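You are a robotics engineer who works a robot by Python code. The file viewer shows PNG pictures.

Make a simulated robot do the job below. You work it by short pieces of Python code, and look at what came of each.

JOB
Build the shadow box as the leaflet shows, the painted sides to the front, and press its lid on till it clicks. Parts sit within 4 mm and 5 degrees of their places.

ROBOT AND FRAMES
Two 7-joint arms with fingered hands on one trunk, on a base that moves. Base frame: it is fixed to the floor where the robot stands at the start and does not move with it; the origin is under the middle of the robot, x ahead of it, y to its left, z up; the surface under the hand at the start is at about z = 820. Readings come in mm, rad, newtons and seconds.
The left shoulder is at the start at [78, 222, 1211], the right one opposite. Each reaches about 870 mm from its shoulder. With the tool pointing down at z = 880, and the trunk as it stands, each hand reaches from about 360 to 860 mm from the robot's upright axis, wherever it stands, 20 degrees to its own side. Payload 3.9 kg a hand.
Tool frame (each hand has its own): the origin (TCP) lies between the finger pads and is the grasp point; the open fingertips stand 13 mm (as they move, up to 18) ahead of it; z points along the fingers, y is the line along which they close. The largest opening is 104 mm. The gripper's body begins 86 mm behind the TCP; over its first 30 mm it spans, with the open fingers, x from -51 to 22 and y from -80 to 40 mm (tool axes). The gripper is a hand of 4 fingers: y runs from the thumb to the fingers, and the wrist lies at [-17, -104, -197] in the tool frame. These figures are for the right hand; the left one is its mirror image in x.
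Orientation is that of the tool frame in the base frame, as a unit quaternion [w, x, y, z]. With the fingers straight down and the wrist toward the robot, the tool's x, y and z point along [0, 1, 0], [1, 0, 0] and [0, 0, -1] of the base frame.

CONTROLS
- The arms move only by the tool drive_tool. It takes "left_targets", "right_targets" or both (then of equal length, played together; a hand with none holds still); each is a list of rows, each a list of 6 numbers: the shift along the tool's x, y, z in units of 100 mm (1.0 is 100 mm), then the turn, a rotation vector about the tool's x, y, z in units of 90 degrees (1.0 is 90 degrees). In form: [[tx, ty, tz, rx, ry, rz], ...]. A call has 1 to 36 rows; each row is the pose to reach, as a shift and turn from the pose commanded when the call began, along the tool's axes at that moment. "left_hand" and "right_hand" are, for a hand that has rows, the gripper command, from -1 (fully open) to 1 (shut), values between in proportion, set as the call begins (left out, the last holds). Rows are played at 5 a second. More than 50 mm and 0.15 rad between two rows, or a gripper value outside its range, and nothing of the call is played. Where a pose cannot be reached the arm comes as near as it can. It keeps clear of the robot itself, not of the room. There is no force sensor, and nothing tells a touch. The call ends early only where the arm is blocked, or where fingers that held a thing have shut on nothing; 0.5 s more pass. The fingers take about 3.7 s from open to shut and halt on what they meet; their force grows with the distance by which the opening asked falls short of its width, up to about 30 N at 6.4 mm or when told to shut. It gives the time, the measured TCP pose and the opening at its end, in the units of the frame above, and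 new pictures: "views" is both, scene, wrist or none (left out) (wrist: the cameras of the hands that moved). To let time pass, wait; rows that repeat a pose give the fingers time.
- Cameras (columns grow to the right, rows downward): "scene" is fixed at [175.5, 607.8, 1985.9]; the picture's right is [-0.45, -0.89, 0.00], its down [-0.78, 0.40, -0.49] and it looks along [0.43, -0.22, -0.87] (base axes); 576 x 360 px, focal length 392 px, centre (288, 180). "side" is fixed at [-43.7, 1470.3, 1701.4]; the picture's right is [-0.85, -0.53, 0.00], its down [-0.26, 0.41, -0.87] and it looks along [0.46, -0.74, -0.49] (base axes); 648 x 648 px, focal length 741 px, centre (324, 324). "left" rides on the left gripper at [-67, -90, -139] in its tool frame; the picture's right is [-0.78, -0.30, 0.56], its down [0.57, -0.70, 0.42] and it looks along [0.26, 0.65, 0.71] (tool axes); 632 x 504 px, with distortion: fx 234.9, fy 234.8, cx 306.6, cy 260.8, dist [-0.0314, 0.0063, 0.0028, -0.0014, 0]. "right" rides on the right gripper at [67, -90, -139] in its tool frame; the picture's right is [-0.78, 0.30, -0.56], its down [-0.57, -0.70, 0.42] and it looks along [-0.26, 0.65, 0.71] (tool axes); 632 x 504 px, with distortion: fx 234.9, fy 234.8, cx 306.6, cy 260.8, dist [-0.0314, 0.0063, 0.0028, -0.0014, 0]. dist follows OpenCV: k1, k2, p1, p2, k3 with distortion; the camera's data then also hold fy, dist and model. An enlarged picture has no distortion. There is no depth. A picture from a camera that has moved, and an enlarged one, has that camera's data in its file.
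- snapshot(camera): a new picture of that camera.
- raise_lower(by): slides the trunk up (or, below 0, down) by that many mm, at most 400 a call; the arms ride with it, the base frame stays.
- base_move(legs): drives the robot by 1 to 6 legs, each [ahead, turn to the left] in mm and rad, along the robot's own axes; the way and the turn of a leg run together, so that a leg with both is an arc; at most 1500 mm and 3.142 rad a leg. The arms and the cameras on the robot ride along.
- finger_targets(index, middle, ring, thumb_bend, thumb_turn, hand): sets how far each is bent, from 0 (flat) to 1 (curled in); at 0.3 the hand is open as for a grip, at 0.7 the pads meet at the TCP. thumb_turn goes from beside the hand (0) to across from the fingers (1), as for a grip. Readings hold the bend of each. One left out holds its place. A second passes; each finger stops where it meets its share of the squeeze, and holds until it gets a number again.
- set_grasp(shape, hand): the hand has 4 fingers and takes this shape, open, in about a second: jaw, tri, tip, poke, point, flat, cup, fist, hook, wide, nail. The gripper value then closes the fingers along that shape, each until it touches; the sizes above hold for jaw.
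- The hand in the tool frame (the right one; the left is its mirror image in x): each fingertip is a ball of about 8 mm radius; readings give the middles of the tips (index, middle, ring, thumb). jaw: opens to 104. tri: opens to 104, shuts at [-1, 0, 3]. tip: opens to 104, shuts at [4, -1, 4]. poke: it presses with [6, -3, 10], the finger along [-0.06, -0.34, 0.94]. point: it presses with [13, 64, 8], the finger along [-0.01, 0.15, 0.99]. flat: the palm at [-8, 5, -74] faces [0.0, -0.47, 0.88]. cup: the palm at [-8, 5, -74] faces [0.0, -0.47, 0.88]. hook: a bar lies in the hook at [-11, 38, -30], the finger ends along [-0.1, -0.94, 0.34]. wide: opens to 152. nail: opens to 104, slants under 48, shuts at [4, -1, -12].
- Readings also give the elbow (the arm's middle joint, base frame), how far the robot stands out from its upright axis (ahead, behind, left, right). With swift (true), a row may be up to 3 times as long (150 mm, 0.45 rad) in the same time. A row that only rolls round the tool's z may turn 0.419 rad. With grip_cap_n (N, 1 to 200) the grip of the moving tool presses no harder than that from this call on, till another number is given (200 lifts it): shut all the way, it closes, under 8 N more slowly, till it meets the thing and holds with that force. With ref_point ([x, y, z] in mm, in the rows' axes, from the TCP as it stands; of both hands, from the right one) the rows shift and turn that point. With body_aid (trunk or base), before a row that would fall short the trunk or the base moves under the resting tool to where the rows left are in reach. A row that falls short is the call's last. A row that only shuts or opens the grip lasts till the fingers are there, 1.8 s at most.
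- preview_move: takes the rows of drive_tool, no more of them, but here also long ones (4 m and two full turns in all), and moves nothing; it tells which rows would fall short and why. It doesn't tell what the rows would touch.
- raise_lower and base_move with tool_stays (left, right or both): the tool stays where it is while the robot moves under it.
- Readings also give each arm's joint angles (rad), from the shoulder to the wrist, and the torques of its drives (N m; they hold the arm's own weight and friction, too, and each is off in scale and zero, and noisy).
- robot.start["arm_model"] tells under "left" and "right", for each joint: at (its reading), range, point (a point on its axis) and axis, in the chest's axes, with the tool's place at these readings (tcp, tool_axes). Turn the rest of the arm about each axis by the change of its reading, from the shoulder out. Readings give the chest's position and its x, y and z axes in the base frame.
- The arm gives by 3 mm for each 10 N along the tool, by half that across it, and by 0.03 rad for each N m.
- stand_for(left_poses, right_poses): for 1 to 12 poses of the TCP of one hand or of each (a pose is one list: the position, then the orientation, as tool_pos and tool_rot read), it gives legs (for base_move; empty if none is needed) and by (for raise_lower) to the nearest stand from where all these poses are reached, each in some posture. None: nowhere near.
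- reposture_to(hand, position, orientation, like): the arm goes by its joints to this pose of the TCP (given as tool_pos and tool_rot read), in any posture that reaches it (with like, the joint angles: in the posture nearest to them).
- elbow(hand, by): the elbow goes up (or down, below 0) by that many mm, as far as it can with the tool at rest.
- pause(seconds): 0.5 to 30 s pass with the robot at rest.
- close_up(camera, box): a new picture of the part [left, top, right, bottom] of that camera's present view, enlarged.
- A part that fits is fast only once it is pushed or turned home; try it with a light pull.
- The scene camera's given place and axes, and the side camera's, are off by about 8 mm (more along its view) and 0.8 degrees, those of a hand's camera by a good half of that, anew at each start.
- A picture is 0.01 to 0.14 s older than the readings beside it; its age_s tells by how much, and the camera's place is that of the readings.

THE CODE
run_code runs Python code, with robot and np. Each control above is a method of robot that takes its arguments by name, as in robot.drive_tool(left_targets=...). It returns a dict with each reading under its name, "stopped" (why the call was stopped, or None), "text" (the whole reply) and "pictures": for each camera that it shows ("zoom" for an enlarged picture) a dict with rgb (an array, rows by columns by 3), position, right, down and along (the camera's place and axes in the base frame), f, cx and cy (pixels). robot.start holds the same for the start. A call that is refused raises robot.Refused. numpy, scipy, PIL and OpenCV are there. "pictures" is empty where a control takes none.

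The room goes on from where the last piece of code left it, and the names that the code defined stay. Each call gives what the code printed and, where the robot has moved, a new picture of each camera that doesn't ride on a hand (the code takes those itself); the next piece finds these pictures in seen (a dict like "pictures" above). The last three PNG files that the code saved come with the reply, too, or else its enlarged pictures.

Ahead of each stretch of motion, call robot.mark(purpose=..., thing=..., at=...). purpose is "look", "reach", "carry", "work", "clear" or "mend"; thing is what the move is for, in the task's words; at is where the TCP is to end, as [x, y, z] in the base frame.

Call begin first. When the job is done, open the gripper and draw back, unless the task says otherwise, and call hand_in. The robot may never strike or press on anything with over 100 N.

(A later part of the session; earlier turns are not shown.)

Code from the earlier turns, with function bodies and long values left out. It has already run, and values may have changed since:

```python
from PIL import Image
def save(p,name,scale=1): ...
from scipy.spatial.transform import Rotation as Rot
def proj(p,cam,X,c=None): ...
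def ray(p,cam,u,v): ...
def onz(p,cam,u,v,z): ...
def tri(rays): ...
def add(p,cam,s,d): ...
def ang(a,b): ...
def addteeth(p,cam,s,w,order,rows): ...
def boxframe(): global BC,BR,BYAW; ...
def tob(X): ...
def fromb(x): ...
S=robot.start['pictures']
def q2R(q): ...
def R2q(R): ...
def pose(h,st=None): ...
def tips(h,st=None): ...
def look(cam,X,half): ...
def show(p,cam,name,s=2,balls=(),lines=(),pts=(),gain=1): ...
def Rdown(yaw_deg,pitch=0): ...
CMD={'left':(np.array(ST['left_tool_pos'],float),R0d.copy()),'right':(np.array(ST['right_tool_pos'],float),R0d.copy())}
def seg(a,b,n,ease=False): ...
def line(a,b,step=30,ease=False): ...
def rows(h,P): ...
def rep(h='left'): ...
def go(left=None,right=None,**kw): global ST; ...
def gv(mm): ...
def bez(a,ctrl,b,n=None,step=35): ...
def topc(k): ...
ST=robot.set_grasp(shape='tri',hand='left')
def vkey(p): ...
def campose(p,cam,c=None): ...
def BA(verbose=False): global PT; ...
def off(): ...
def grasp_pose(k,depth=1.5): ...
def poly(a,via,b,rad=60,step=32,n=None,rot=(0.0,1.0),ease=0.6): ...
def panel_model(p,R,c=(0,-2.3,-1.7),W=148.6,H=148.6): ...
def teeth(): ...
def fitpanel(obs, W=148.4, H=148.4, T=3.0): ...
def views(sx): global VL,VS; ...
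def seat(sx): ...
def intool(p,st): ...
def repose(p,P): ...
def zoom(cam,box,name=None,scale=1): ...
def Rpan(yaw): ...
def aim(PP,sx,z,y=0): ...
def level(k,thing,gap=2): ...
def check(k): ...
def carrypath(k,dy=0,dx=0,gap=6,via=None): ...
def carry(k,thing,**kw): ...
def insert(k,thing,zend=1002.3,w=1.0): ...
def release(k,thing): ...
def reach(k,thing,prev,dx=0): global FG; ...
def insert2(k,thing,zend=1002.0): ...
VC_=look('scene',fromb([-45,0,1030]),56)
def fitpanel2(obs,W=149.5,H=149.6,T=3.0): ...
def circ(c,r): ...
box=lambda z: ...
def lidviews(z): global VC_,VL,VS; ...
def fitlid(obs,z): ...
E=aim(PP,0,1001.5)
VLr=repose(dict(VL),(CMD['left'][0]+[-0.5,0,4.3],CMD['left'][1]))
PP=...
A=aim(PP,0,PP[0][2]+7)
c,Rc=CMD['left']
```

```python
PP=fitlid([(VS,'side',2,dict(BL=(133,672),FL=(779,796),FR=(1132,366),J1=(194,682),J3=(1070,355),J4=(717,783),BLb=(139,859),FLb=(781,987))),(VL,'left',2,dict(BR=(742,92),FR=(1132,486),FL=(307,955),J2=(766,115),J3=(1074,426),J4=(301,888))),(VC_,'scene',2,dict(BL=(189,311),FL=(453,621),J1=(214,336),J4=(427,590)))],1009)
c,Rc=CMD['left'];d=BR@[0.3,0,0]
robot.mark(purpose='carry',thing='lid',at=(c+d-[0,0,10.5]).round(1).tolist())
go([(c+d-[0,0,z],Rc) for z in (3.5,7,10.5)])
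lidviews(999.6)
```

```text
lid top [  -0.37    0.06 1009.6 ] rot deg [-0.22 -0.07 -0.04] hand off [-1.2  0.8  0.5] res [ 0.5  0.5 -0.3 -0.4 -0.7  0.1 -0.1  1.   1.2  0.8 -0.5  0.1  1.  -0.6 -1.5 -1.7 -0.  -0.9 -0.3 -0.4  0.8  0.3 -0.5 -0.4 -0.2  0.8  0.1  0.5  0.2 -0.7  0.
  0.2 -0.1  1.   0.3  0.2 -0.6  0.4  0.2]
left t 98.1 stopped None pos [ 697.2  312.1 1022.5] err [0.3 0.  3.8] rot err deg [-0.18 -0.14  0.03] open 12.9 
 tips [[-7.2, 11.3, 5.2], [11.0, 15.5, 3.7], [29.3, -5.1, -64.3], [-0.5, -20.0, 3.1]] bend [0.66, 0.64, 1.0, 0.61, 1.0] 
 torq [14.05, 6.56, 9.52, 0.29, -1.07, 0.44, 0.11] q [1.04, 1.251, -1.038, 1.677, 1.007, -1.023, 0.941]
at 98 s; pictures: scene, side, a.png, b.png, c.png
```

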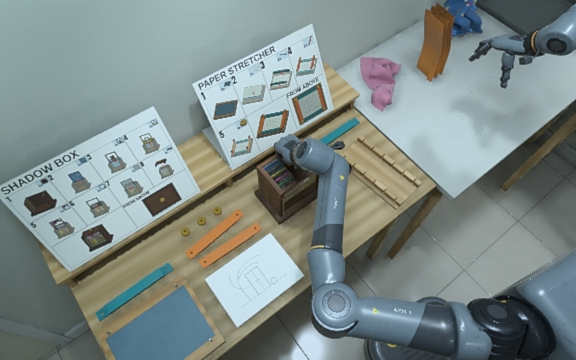

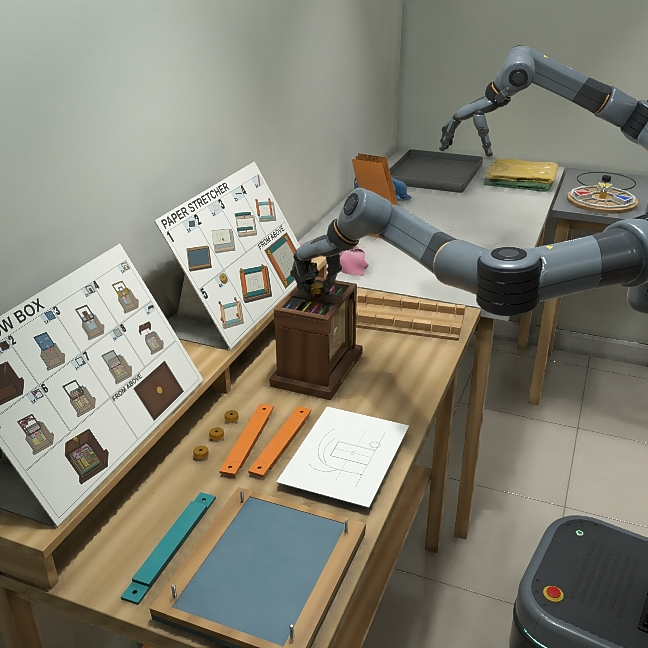

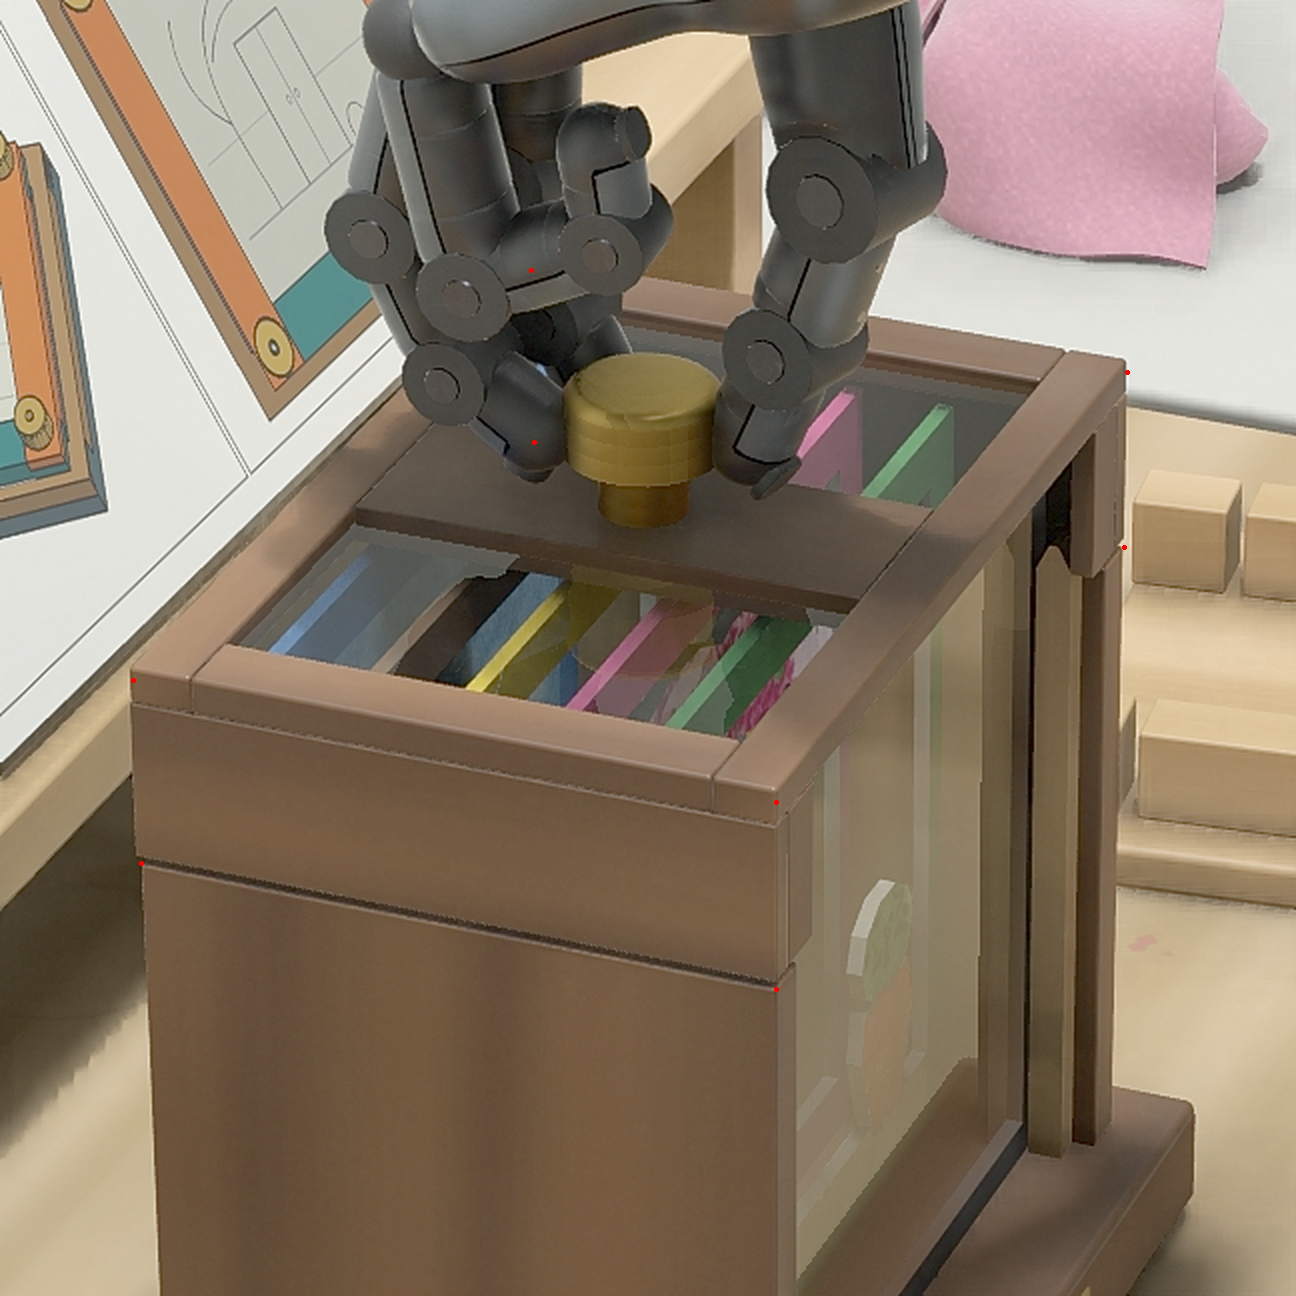

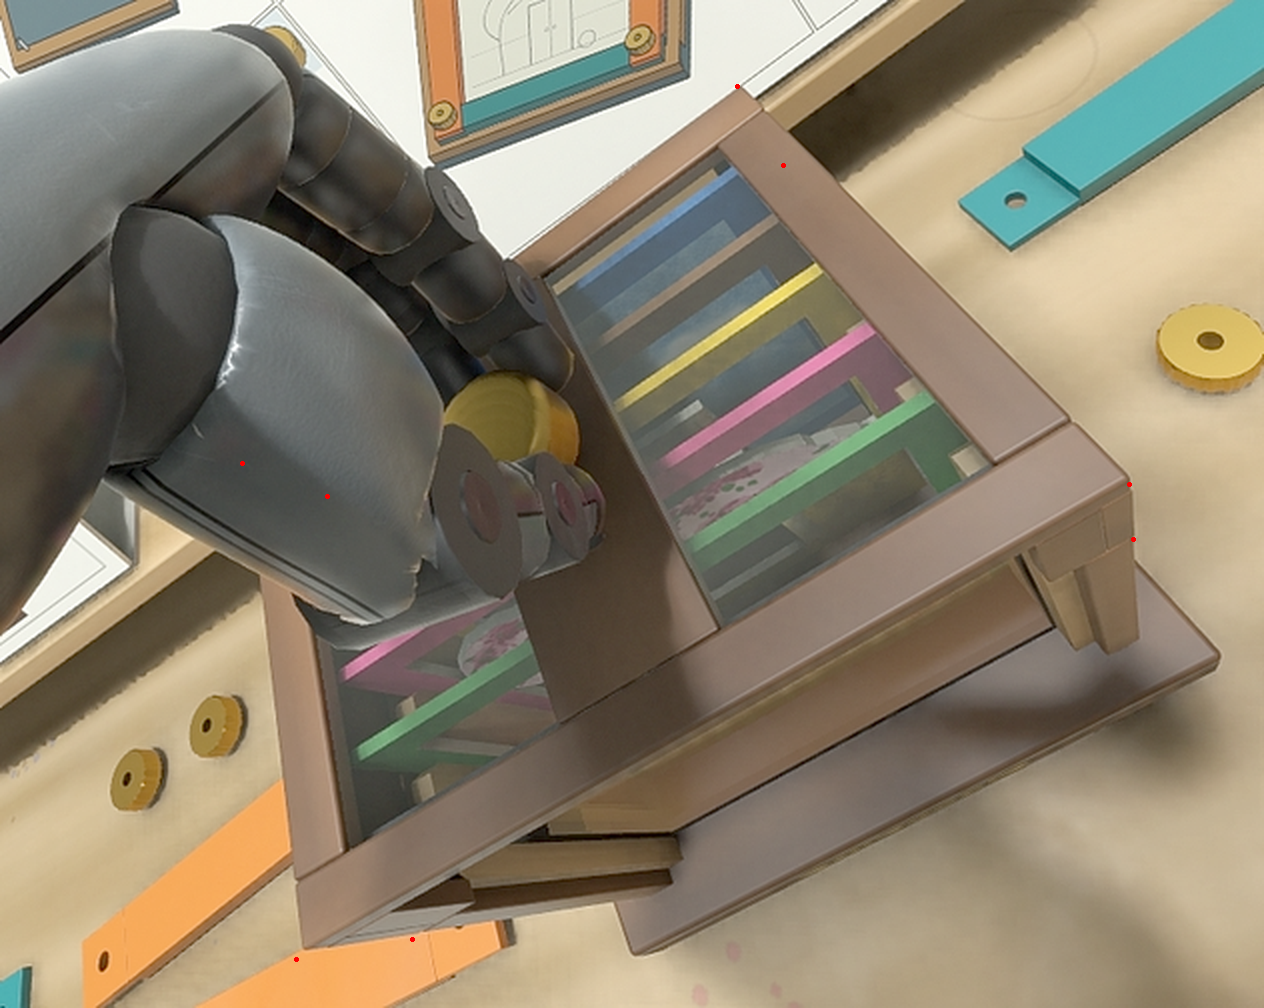

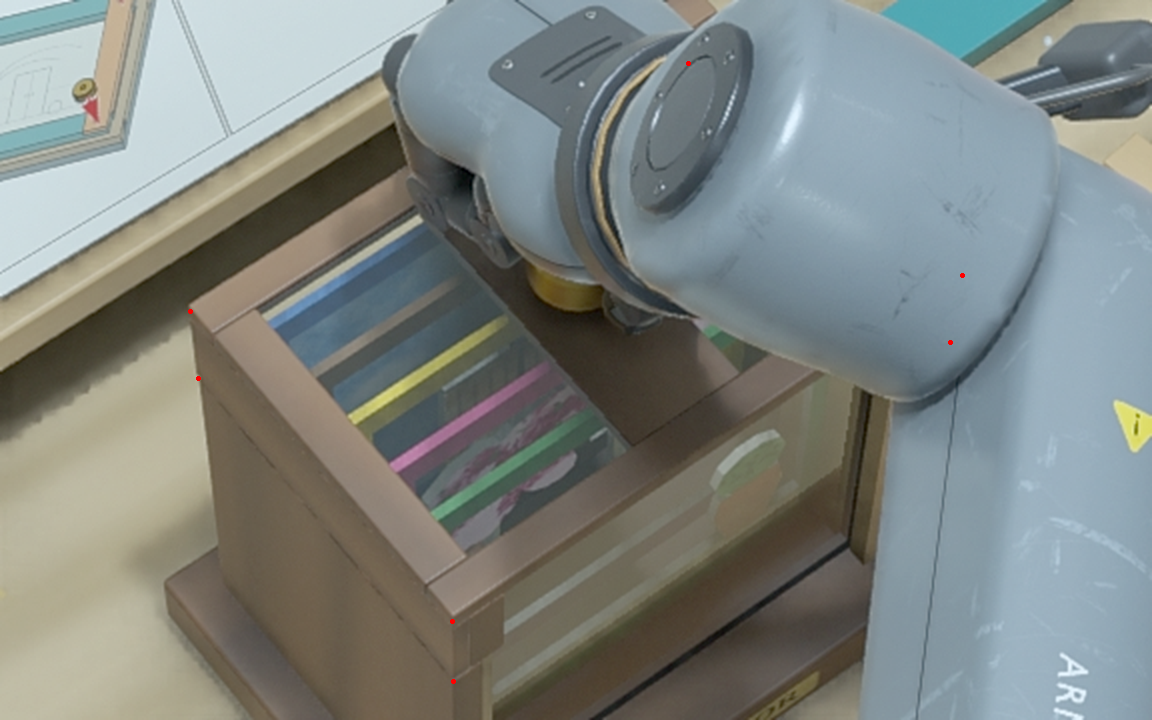

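```python
c,Rc=CMD['left'];ZSEAT=c[2]+0.5
robot.mark(purpose='work',thing='lid',at=(c+[0,0,0.5]).round(1).tolist())
go([(c-[0,0,z],Rc) for z in (3,6,8)])
lidviews(999.6)
```

```text
left t 99.0 stopped None pos [ 695.8  311.1 1020.1] err [-1.1 -1.   9.4] rot err deg [ 0.09 -0.53  0.04] open 12.8 
 tips [[-7.2, 11.3, 5.2], [11.0, 15.5, 3.7], [29.3, -5.1, -64.3], [-0.4, -20.8, 3.0]] bend [0.66, 0.64, 1.0, 0.61, 1.0] 
 torq [7.47, 3.89, 4.01, -0.51, 0.07, -0.2, -0.13] q [1.035, 1.248, -1.038, 1.676, 0.995, -1.019, 0.946]
at 99 s; pictures: scene, side, a.png, b.png, c.png
```

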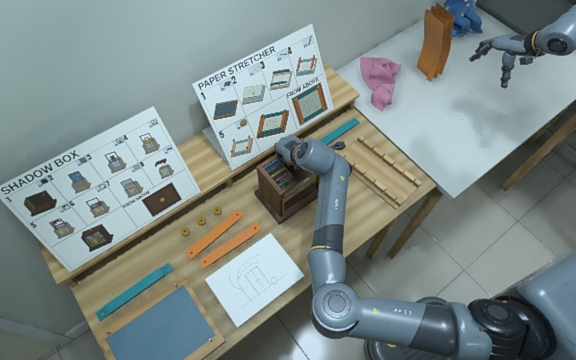

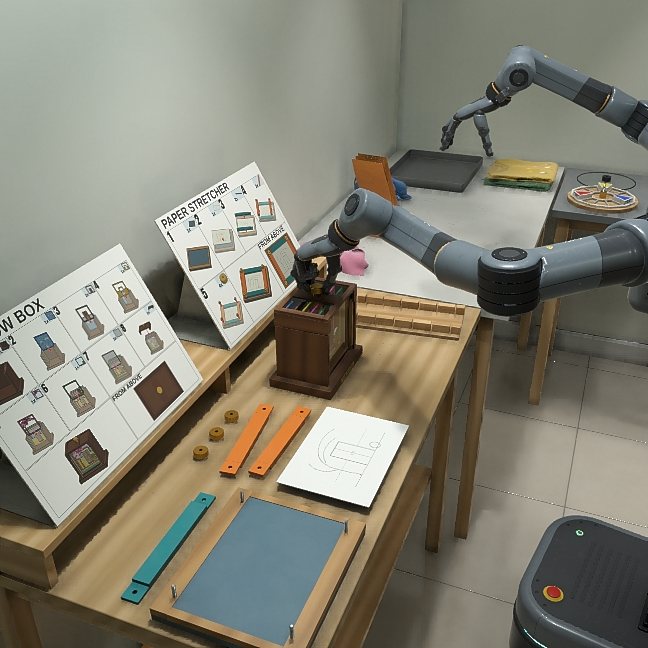

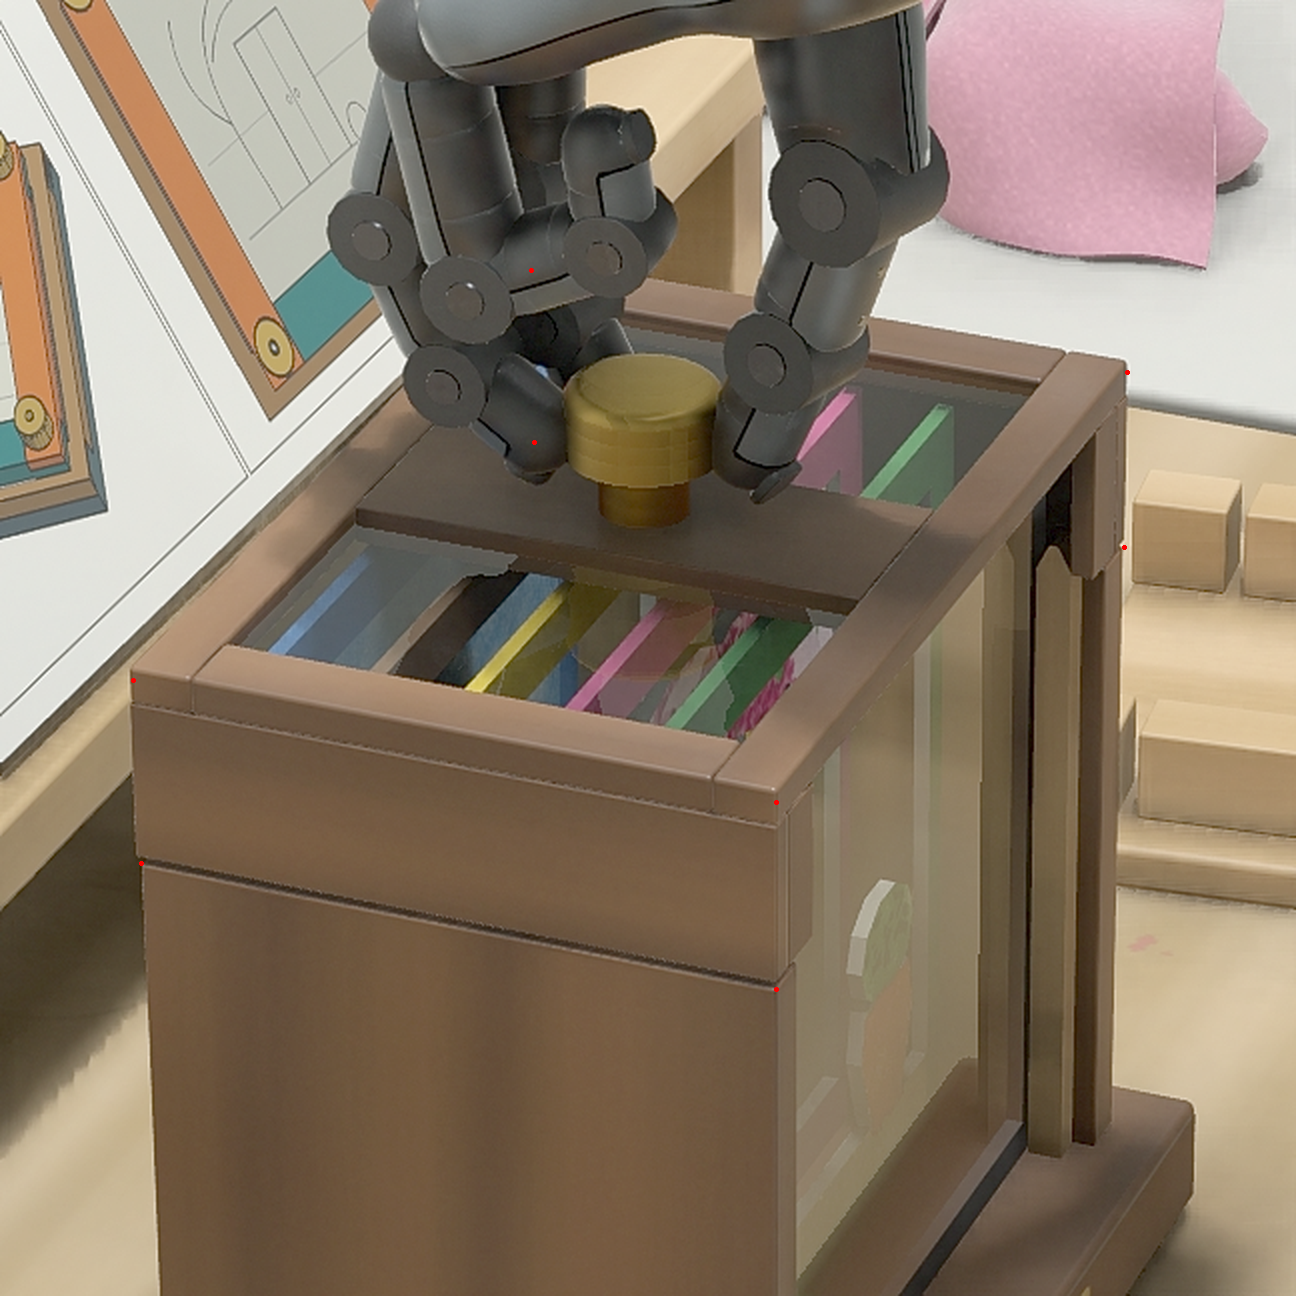

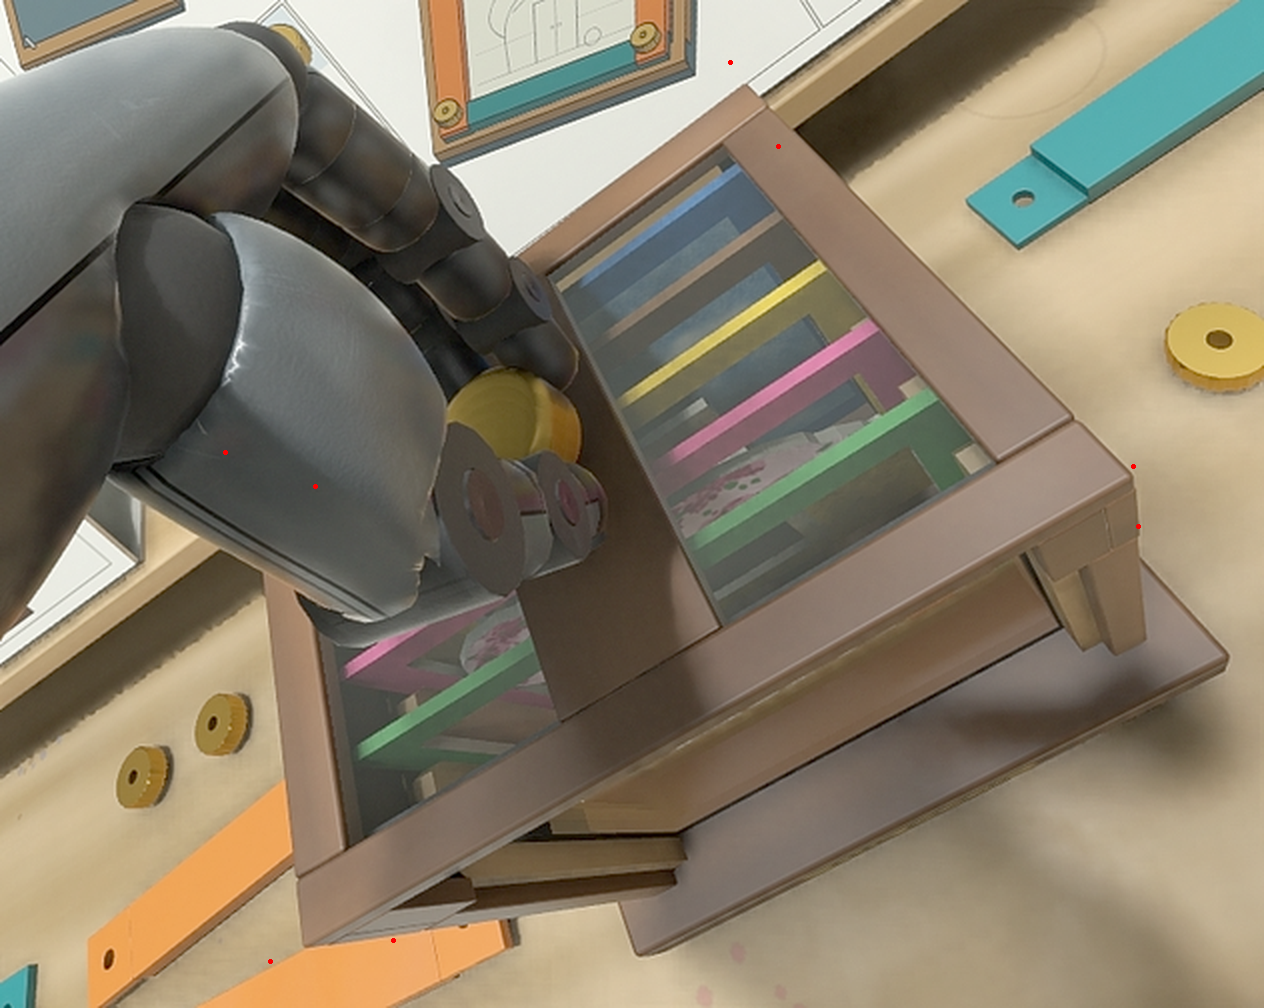

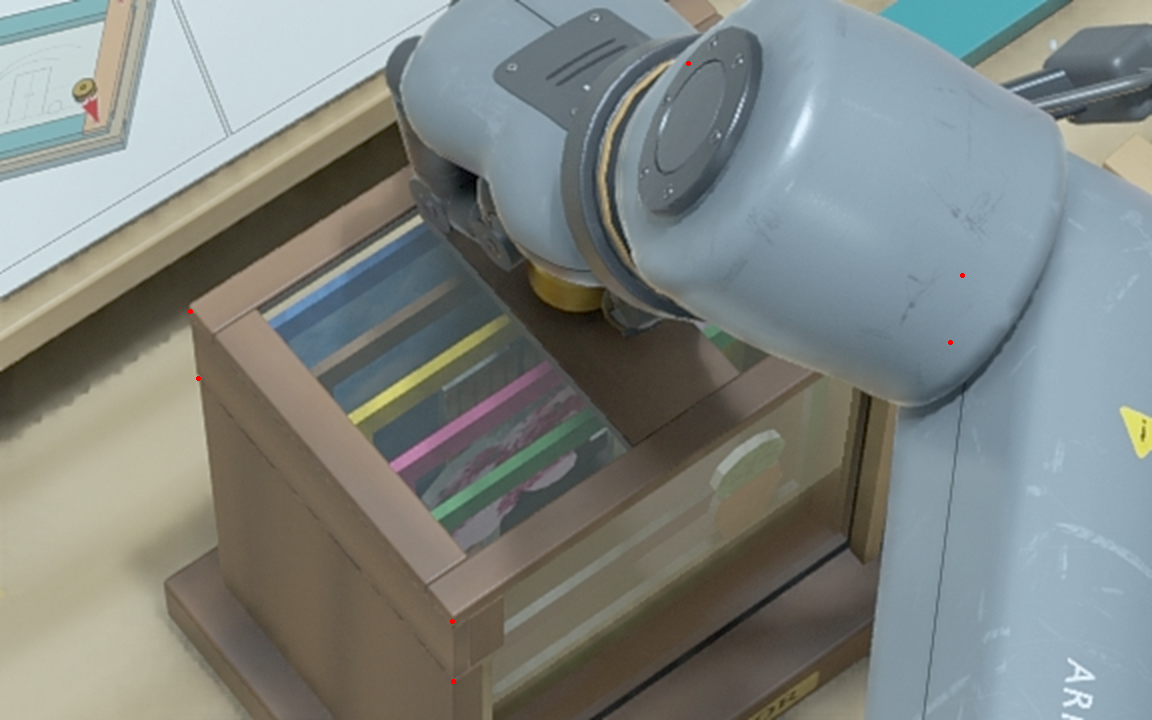

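```python
AM=robot.start['arm_model']['left']
def jac(q):
    pts=np.array(AM['point']+[AM['tcp']],float);ax=np.array(AM['axis'],float)
    for i in range(7):
        R=Rot.from_rotvec(ax[i]*(q[i]-AM['at'][i])).as_matrix()
        pts[i+1:]=(pts[i+1:]-pts[i])@R.T+pts[i];ax[i+1:]=ax[i+1:]@R.T
    return np.array([np.cross(ax[i],pts[7]-pts[i]) for i in range(7)])/1000,pts[7]
TAU0=np.mean([[16.29,6.92,11.26,-0.56,-1.22,0.53,0.01],[15.95,7.5,11.01,-0.12,-1.34,0.57,0.08]],0)
def force():
    J,t=jac(ST['left_joint angles']);d=np.array(ST['left_joint torques'])-TAU0
    F=np.linalg.lstsq(J,d,rcond=None)[0];print('F',F.round(1),'Fz only',round(J[:,2]@d/(J[:,2]@J[:,2]),1),'tcp',(t+ST['chest position']).round())
force()
def seam(name):
    p=look('side',fromb([-35,85,975]),18);show(p,'side',name,1.5,pts=[fromb([-58,85.6,z]) for z in (964.3,999.6)],gain=1.8);return p
S1=seam('a.png')
```

```text
F [  2.2  -0.4 -15.4] Fz only -14.6 tcp [ 696.  311. 1021.]
at 99 s; pictures: a.png
```

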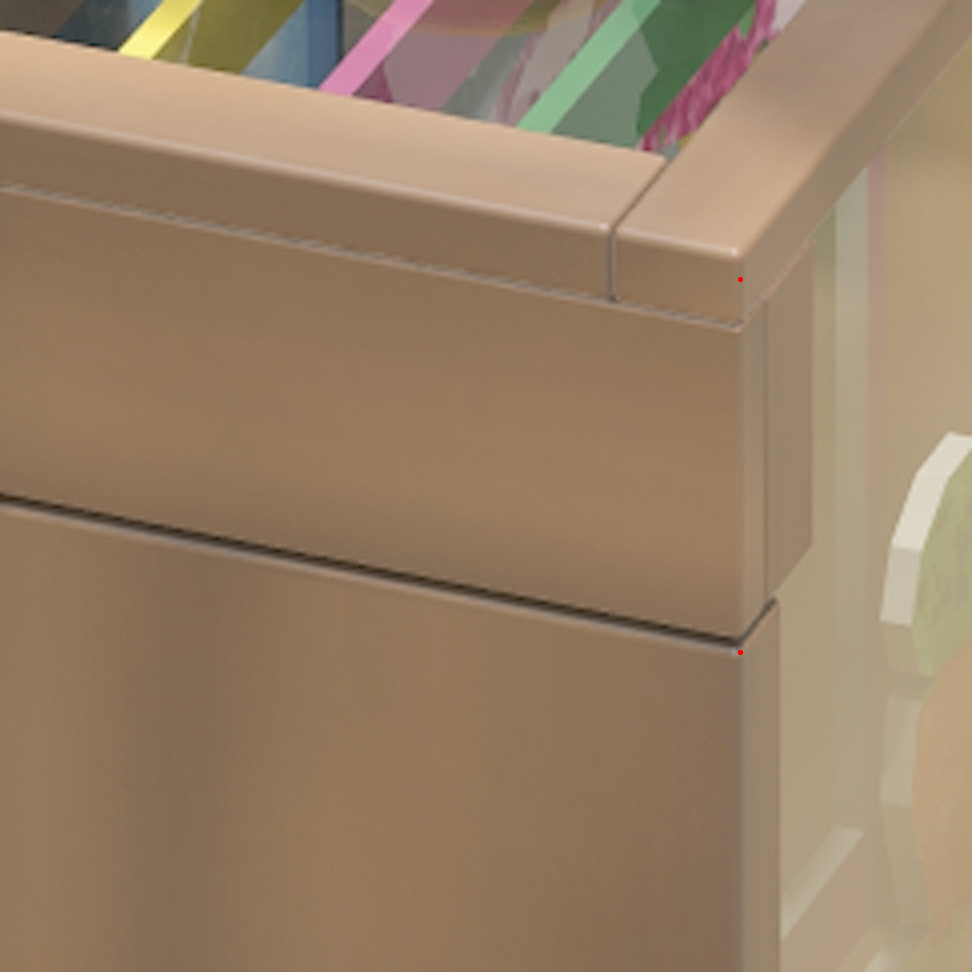

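```python
c,Rc=CMD['left']
robot.mark(purpose='work',thing='lid',at=[float(c[0]),float(c[1]),1019.0])
go([(c-[0,0,z],Rc) for z in (3,6,9)]);force()
S2=seam('a.png')
F=look('side',fromb([0,0,975]),54);show(F,'side','b.png',1.5,gain=1.7)
```

```text
left t 99.8 stopped None pos [ 695.7  310.8 1020.5] err [-1.2 -1.3 18.8] rot err deg [ 0.02 -0.78  0.13] open 13.1 
 tips [[-7.2, 11.3, 5.2], [11.1, 16.2, 3.2], [29.3, -5.1, -64.3], [-0.4, -20.8, 3.0]] bend [0.66, 0.64, 1.0, 0.61, 1.0] 
 torq [3.19, 2.27, 0.29, 0.11, 0.87, -0.69, -0.1] q [1.03, 1.246, -1.038, 1.674, 0.986, -1.012, 0.949]
F [  0.3  -1.1 -22.1] Fz only -21.9 tcp [ 694.  311. 1018.]
at 100 s; pictures: scene, side, a.png, b.png
```

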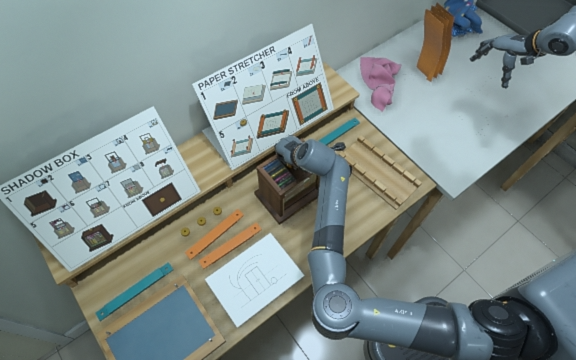

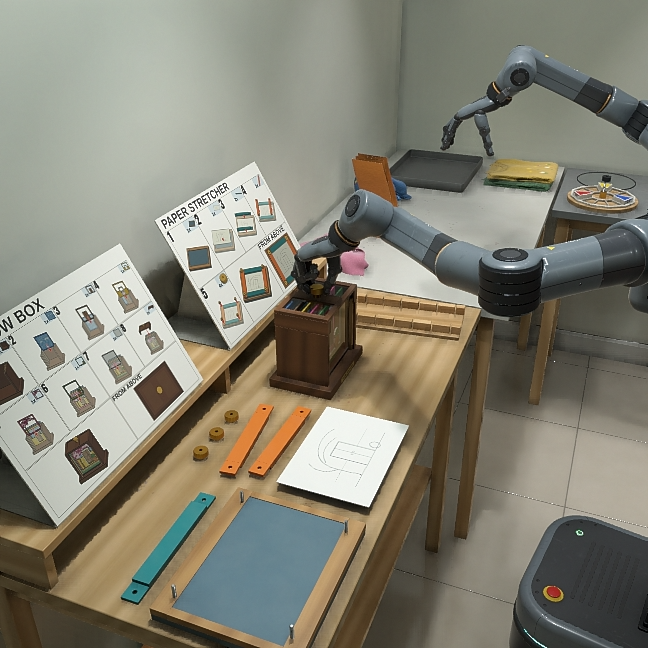

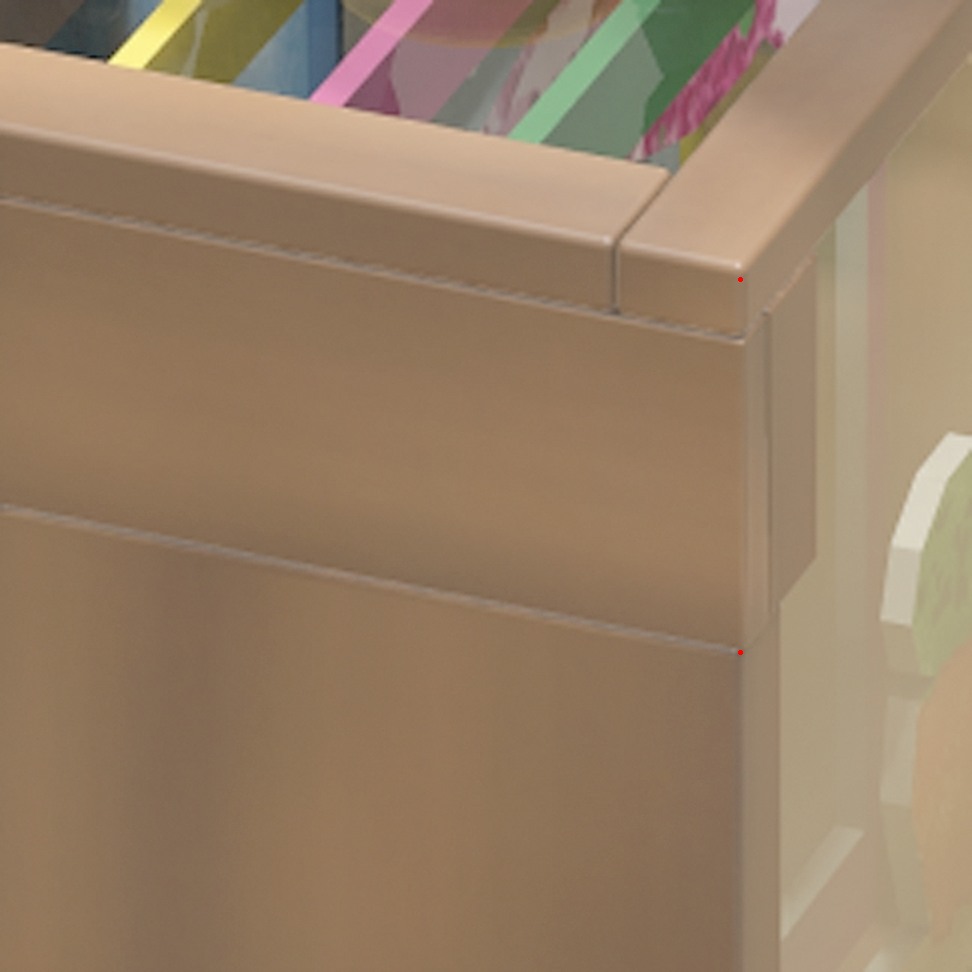

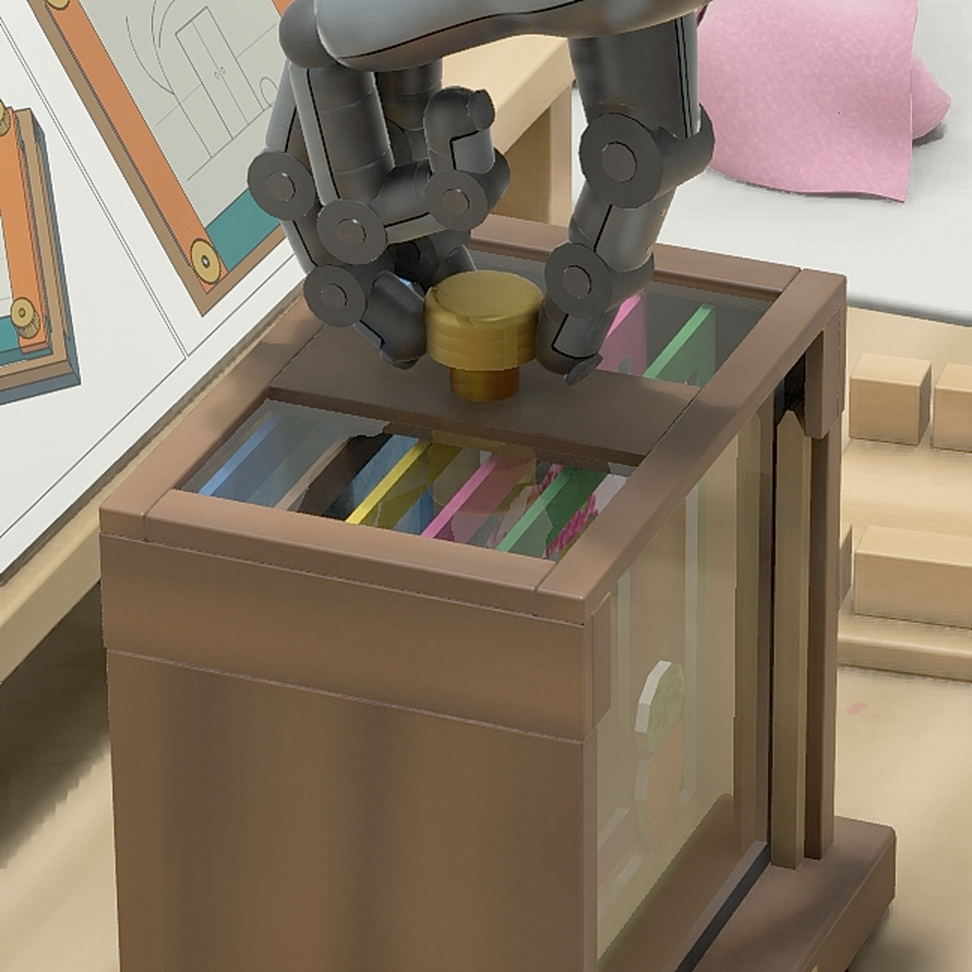

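```python
def seamR(name):
    p=look('side',fromb([-58,-80,975]),18);show(p,'side',name,1.2,pts=[fromb([-58,-85.6,z]) for z in (964.3,999.6)],gain=1.8);return p
S3=seamR('c.png')
c,Rc=CMD['left']
robot.mark(purpose='work',thing='lid',at=[float(c[0]),float(c[1]),1022.8])
go([(np.array([c[0],c[1],z]),Rc) for z in (1010,1018,1022.8)]);force()
S4=seam('a.png');S5=seamR('b.png')
```

```text
left t 100.8 stopped None pos [ 696.3  310.1 1021.7] err [-0.6 -2.  -1.1] rot err deg [-0.13  0.27  0.12] open 12.8 
 tips [[-7.8, 12.5, 3.7], [11.1, 16.2, 3.2], [29.3, -5.1, -64.3], [-0.4, -20.8, 3.0]] bend [0.66, 0.64, 1.0, 0.61, 1.0] 
 torq [17.55, 7.65, 12.55, -0.34, -1.88, 1.14, 0.11] q [1.04, 1.248, -1.031, 1.679, 1.009, -1.038, 0.937]
F [ 1.5 -0.1  2.2] Fz only 2.7 tcp [ 696.  310. 1023.]
at 101 s; pictures: scene, side, c.png, a.png, b.png
```

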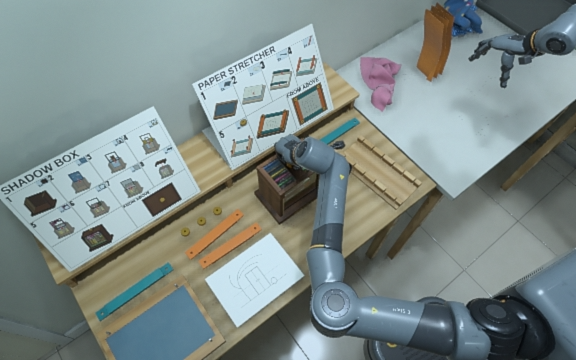

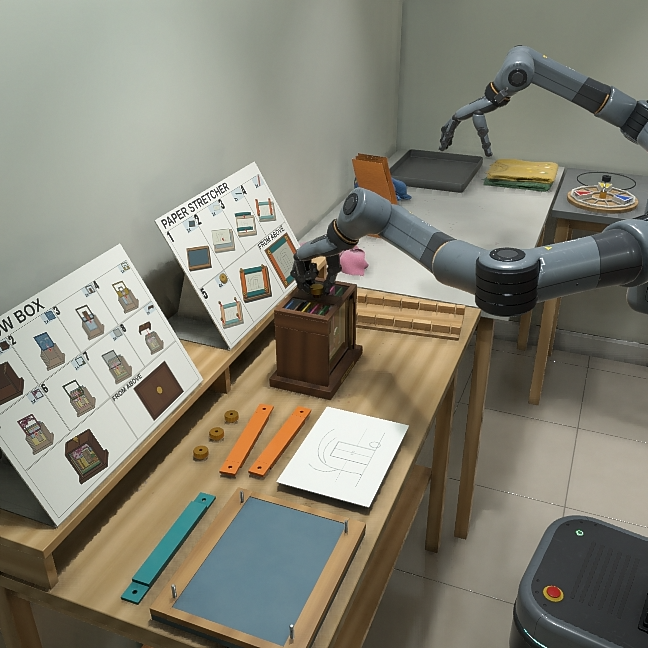

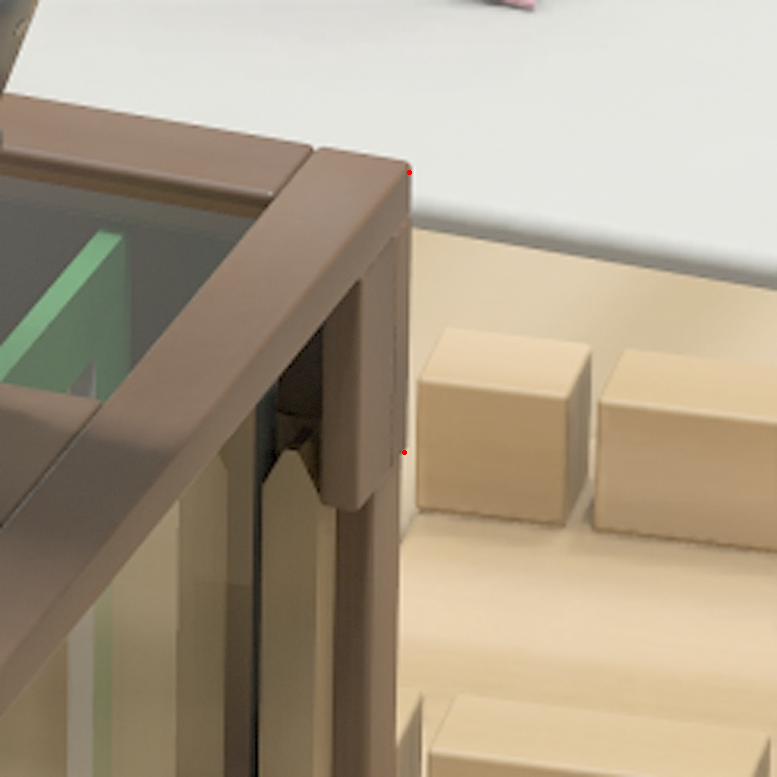

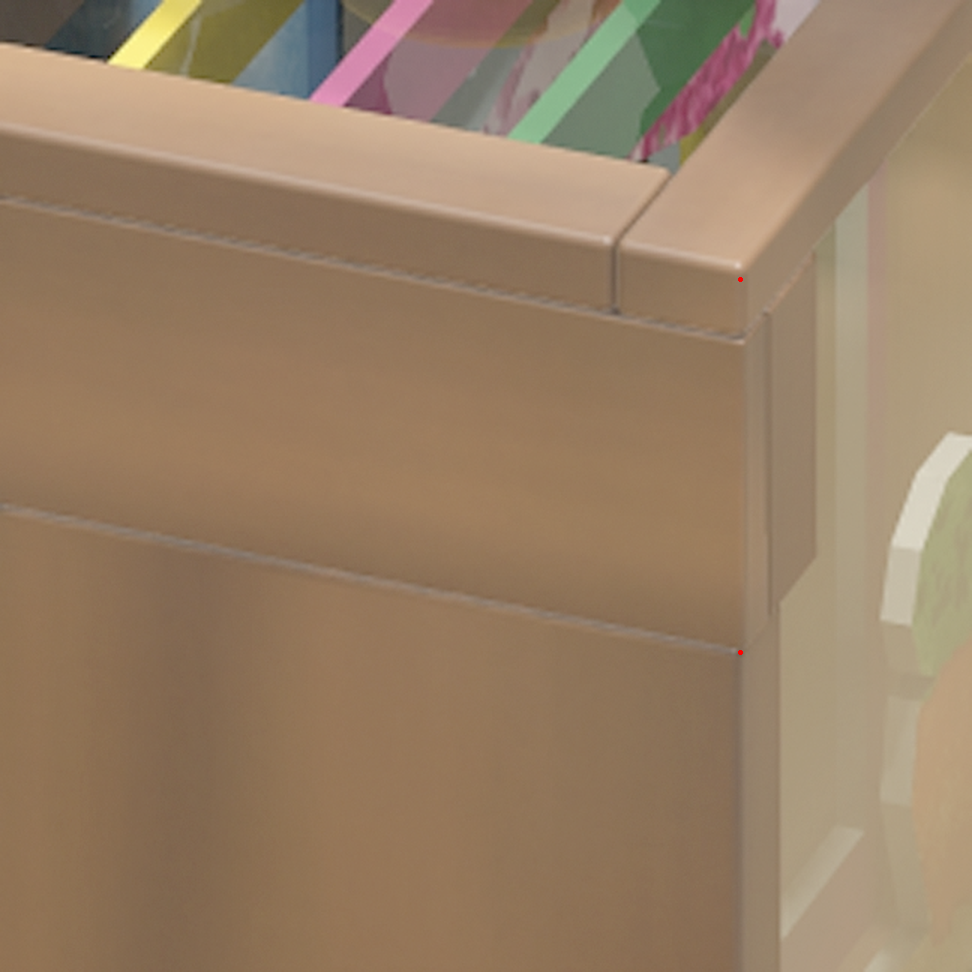

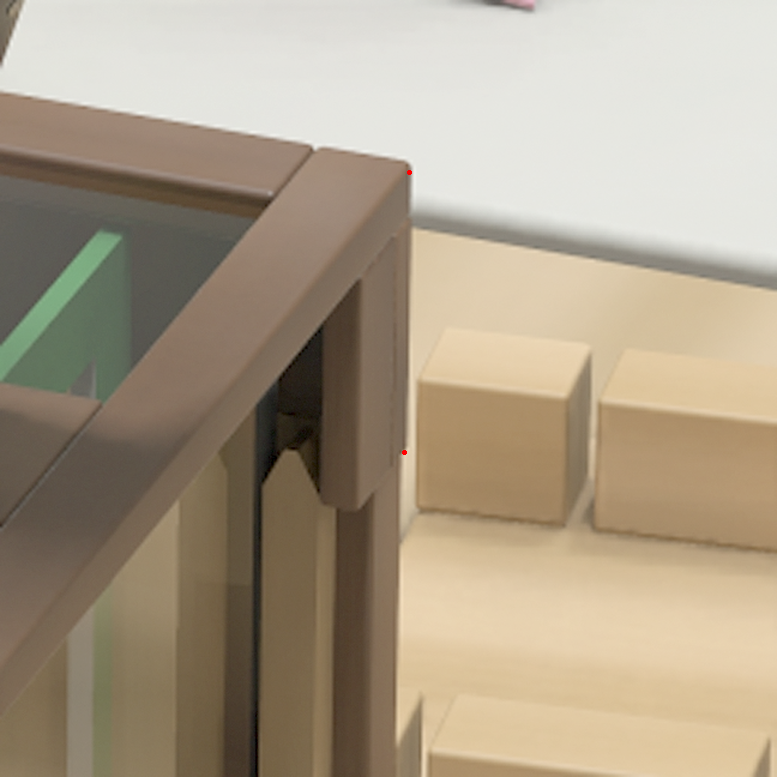

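```python
c,Rc=CMD['left'];E=np.array([550,325,1120.])
robot.mark(purpose='clear',thing='lid',at=E.tolist())
go([CMD['left']],left_hand=gv(42))
go(poly(CMD['left'],[c+[0,0,75]],(E,Rdown(8,-2)),rad=45,step=24,rot=(0.3,1),ease=0.9),left_hand=-1)
F=look('side',fromb([0,0,925]),66);show(F,'side','a.png',1.5,gain=1.4,pts=[PT['wLFb'],PT['baseBL']])
F=look('left',fromb([-30,0,930]),90);show(F,'left','b.png',2,gain=1.5)
a=robot.snapshot(camera='side')['pictures']['side']['rgb'];Image.fromarray(np.hstack([S['side']['rgb'],a]).astype('uint8')).save('c.png')
```

```text
left t 102.2 stopped None pos [ 697.6  310.6 1023. ] err [ 0.7 -1.5  0.2] rot err deg [-0.11 -0.05  0.12] open 42.0 
 tips [[-9.0, 28.8, 3.6], [10.4, 29.8, 3.5], [30.1, -7.1, -54.7], [-0.2, -30.0, 3.0]] bend [0.54, 0.54, 0.95, 0.54, 1.0] 
 torq [14.89, 7.16, 10.47, 0.03, -1.19, 0.53, 0.07] q [1.04, 1.246, -1.031, 1.676, 1.005, -1.037, 0.937]
left t 104.4 stopped None pos [ 549.1  323.7 1121.7] err [-0.9 -1.3  1.7] rot err deg [-0.13 -0.12 -0.3 ] open 94.6 
 tips [[-12.3, 58.6, 3.0], [11.0, 59.7, 4.5], [30.5, -5.8, -54.3], [0.3, -59.5, 1.0]] bend [0.31, 0.3, 0.95, 0.35, 0.98] 
 torq [9.47, 6.15, 9.31, -3.21, -1.14, 0.36, 0.02] q [0.963, 1.827, -0.831, 2.262, 1.283, -1.08, 1.042]
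at 106 s; pictures: scene, side, a.png, b.png, c.png
```

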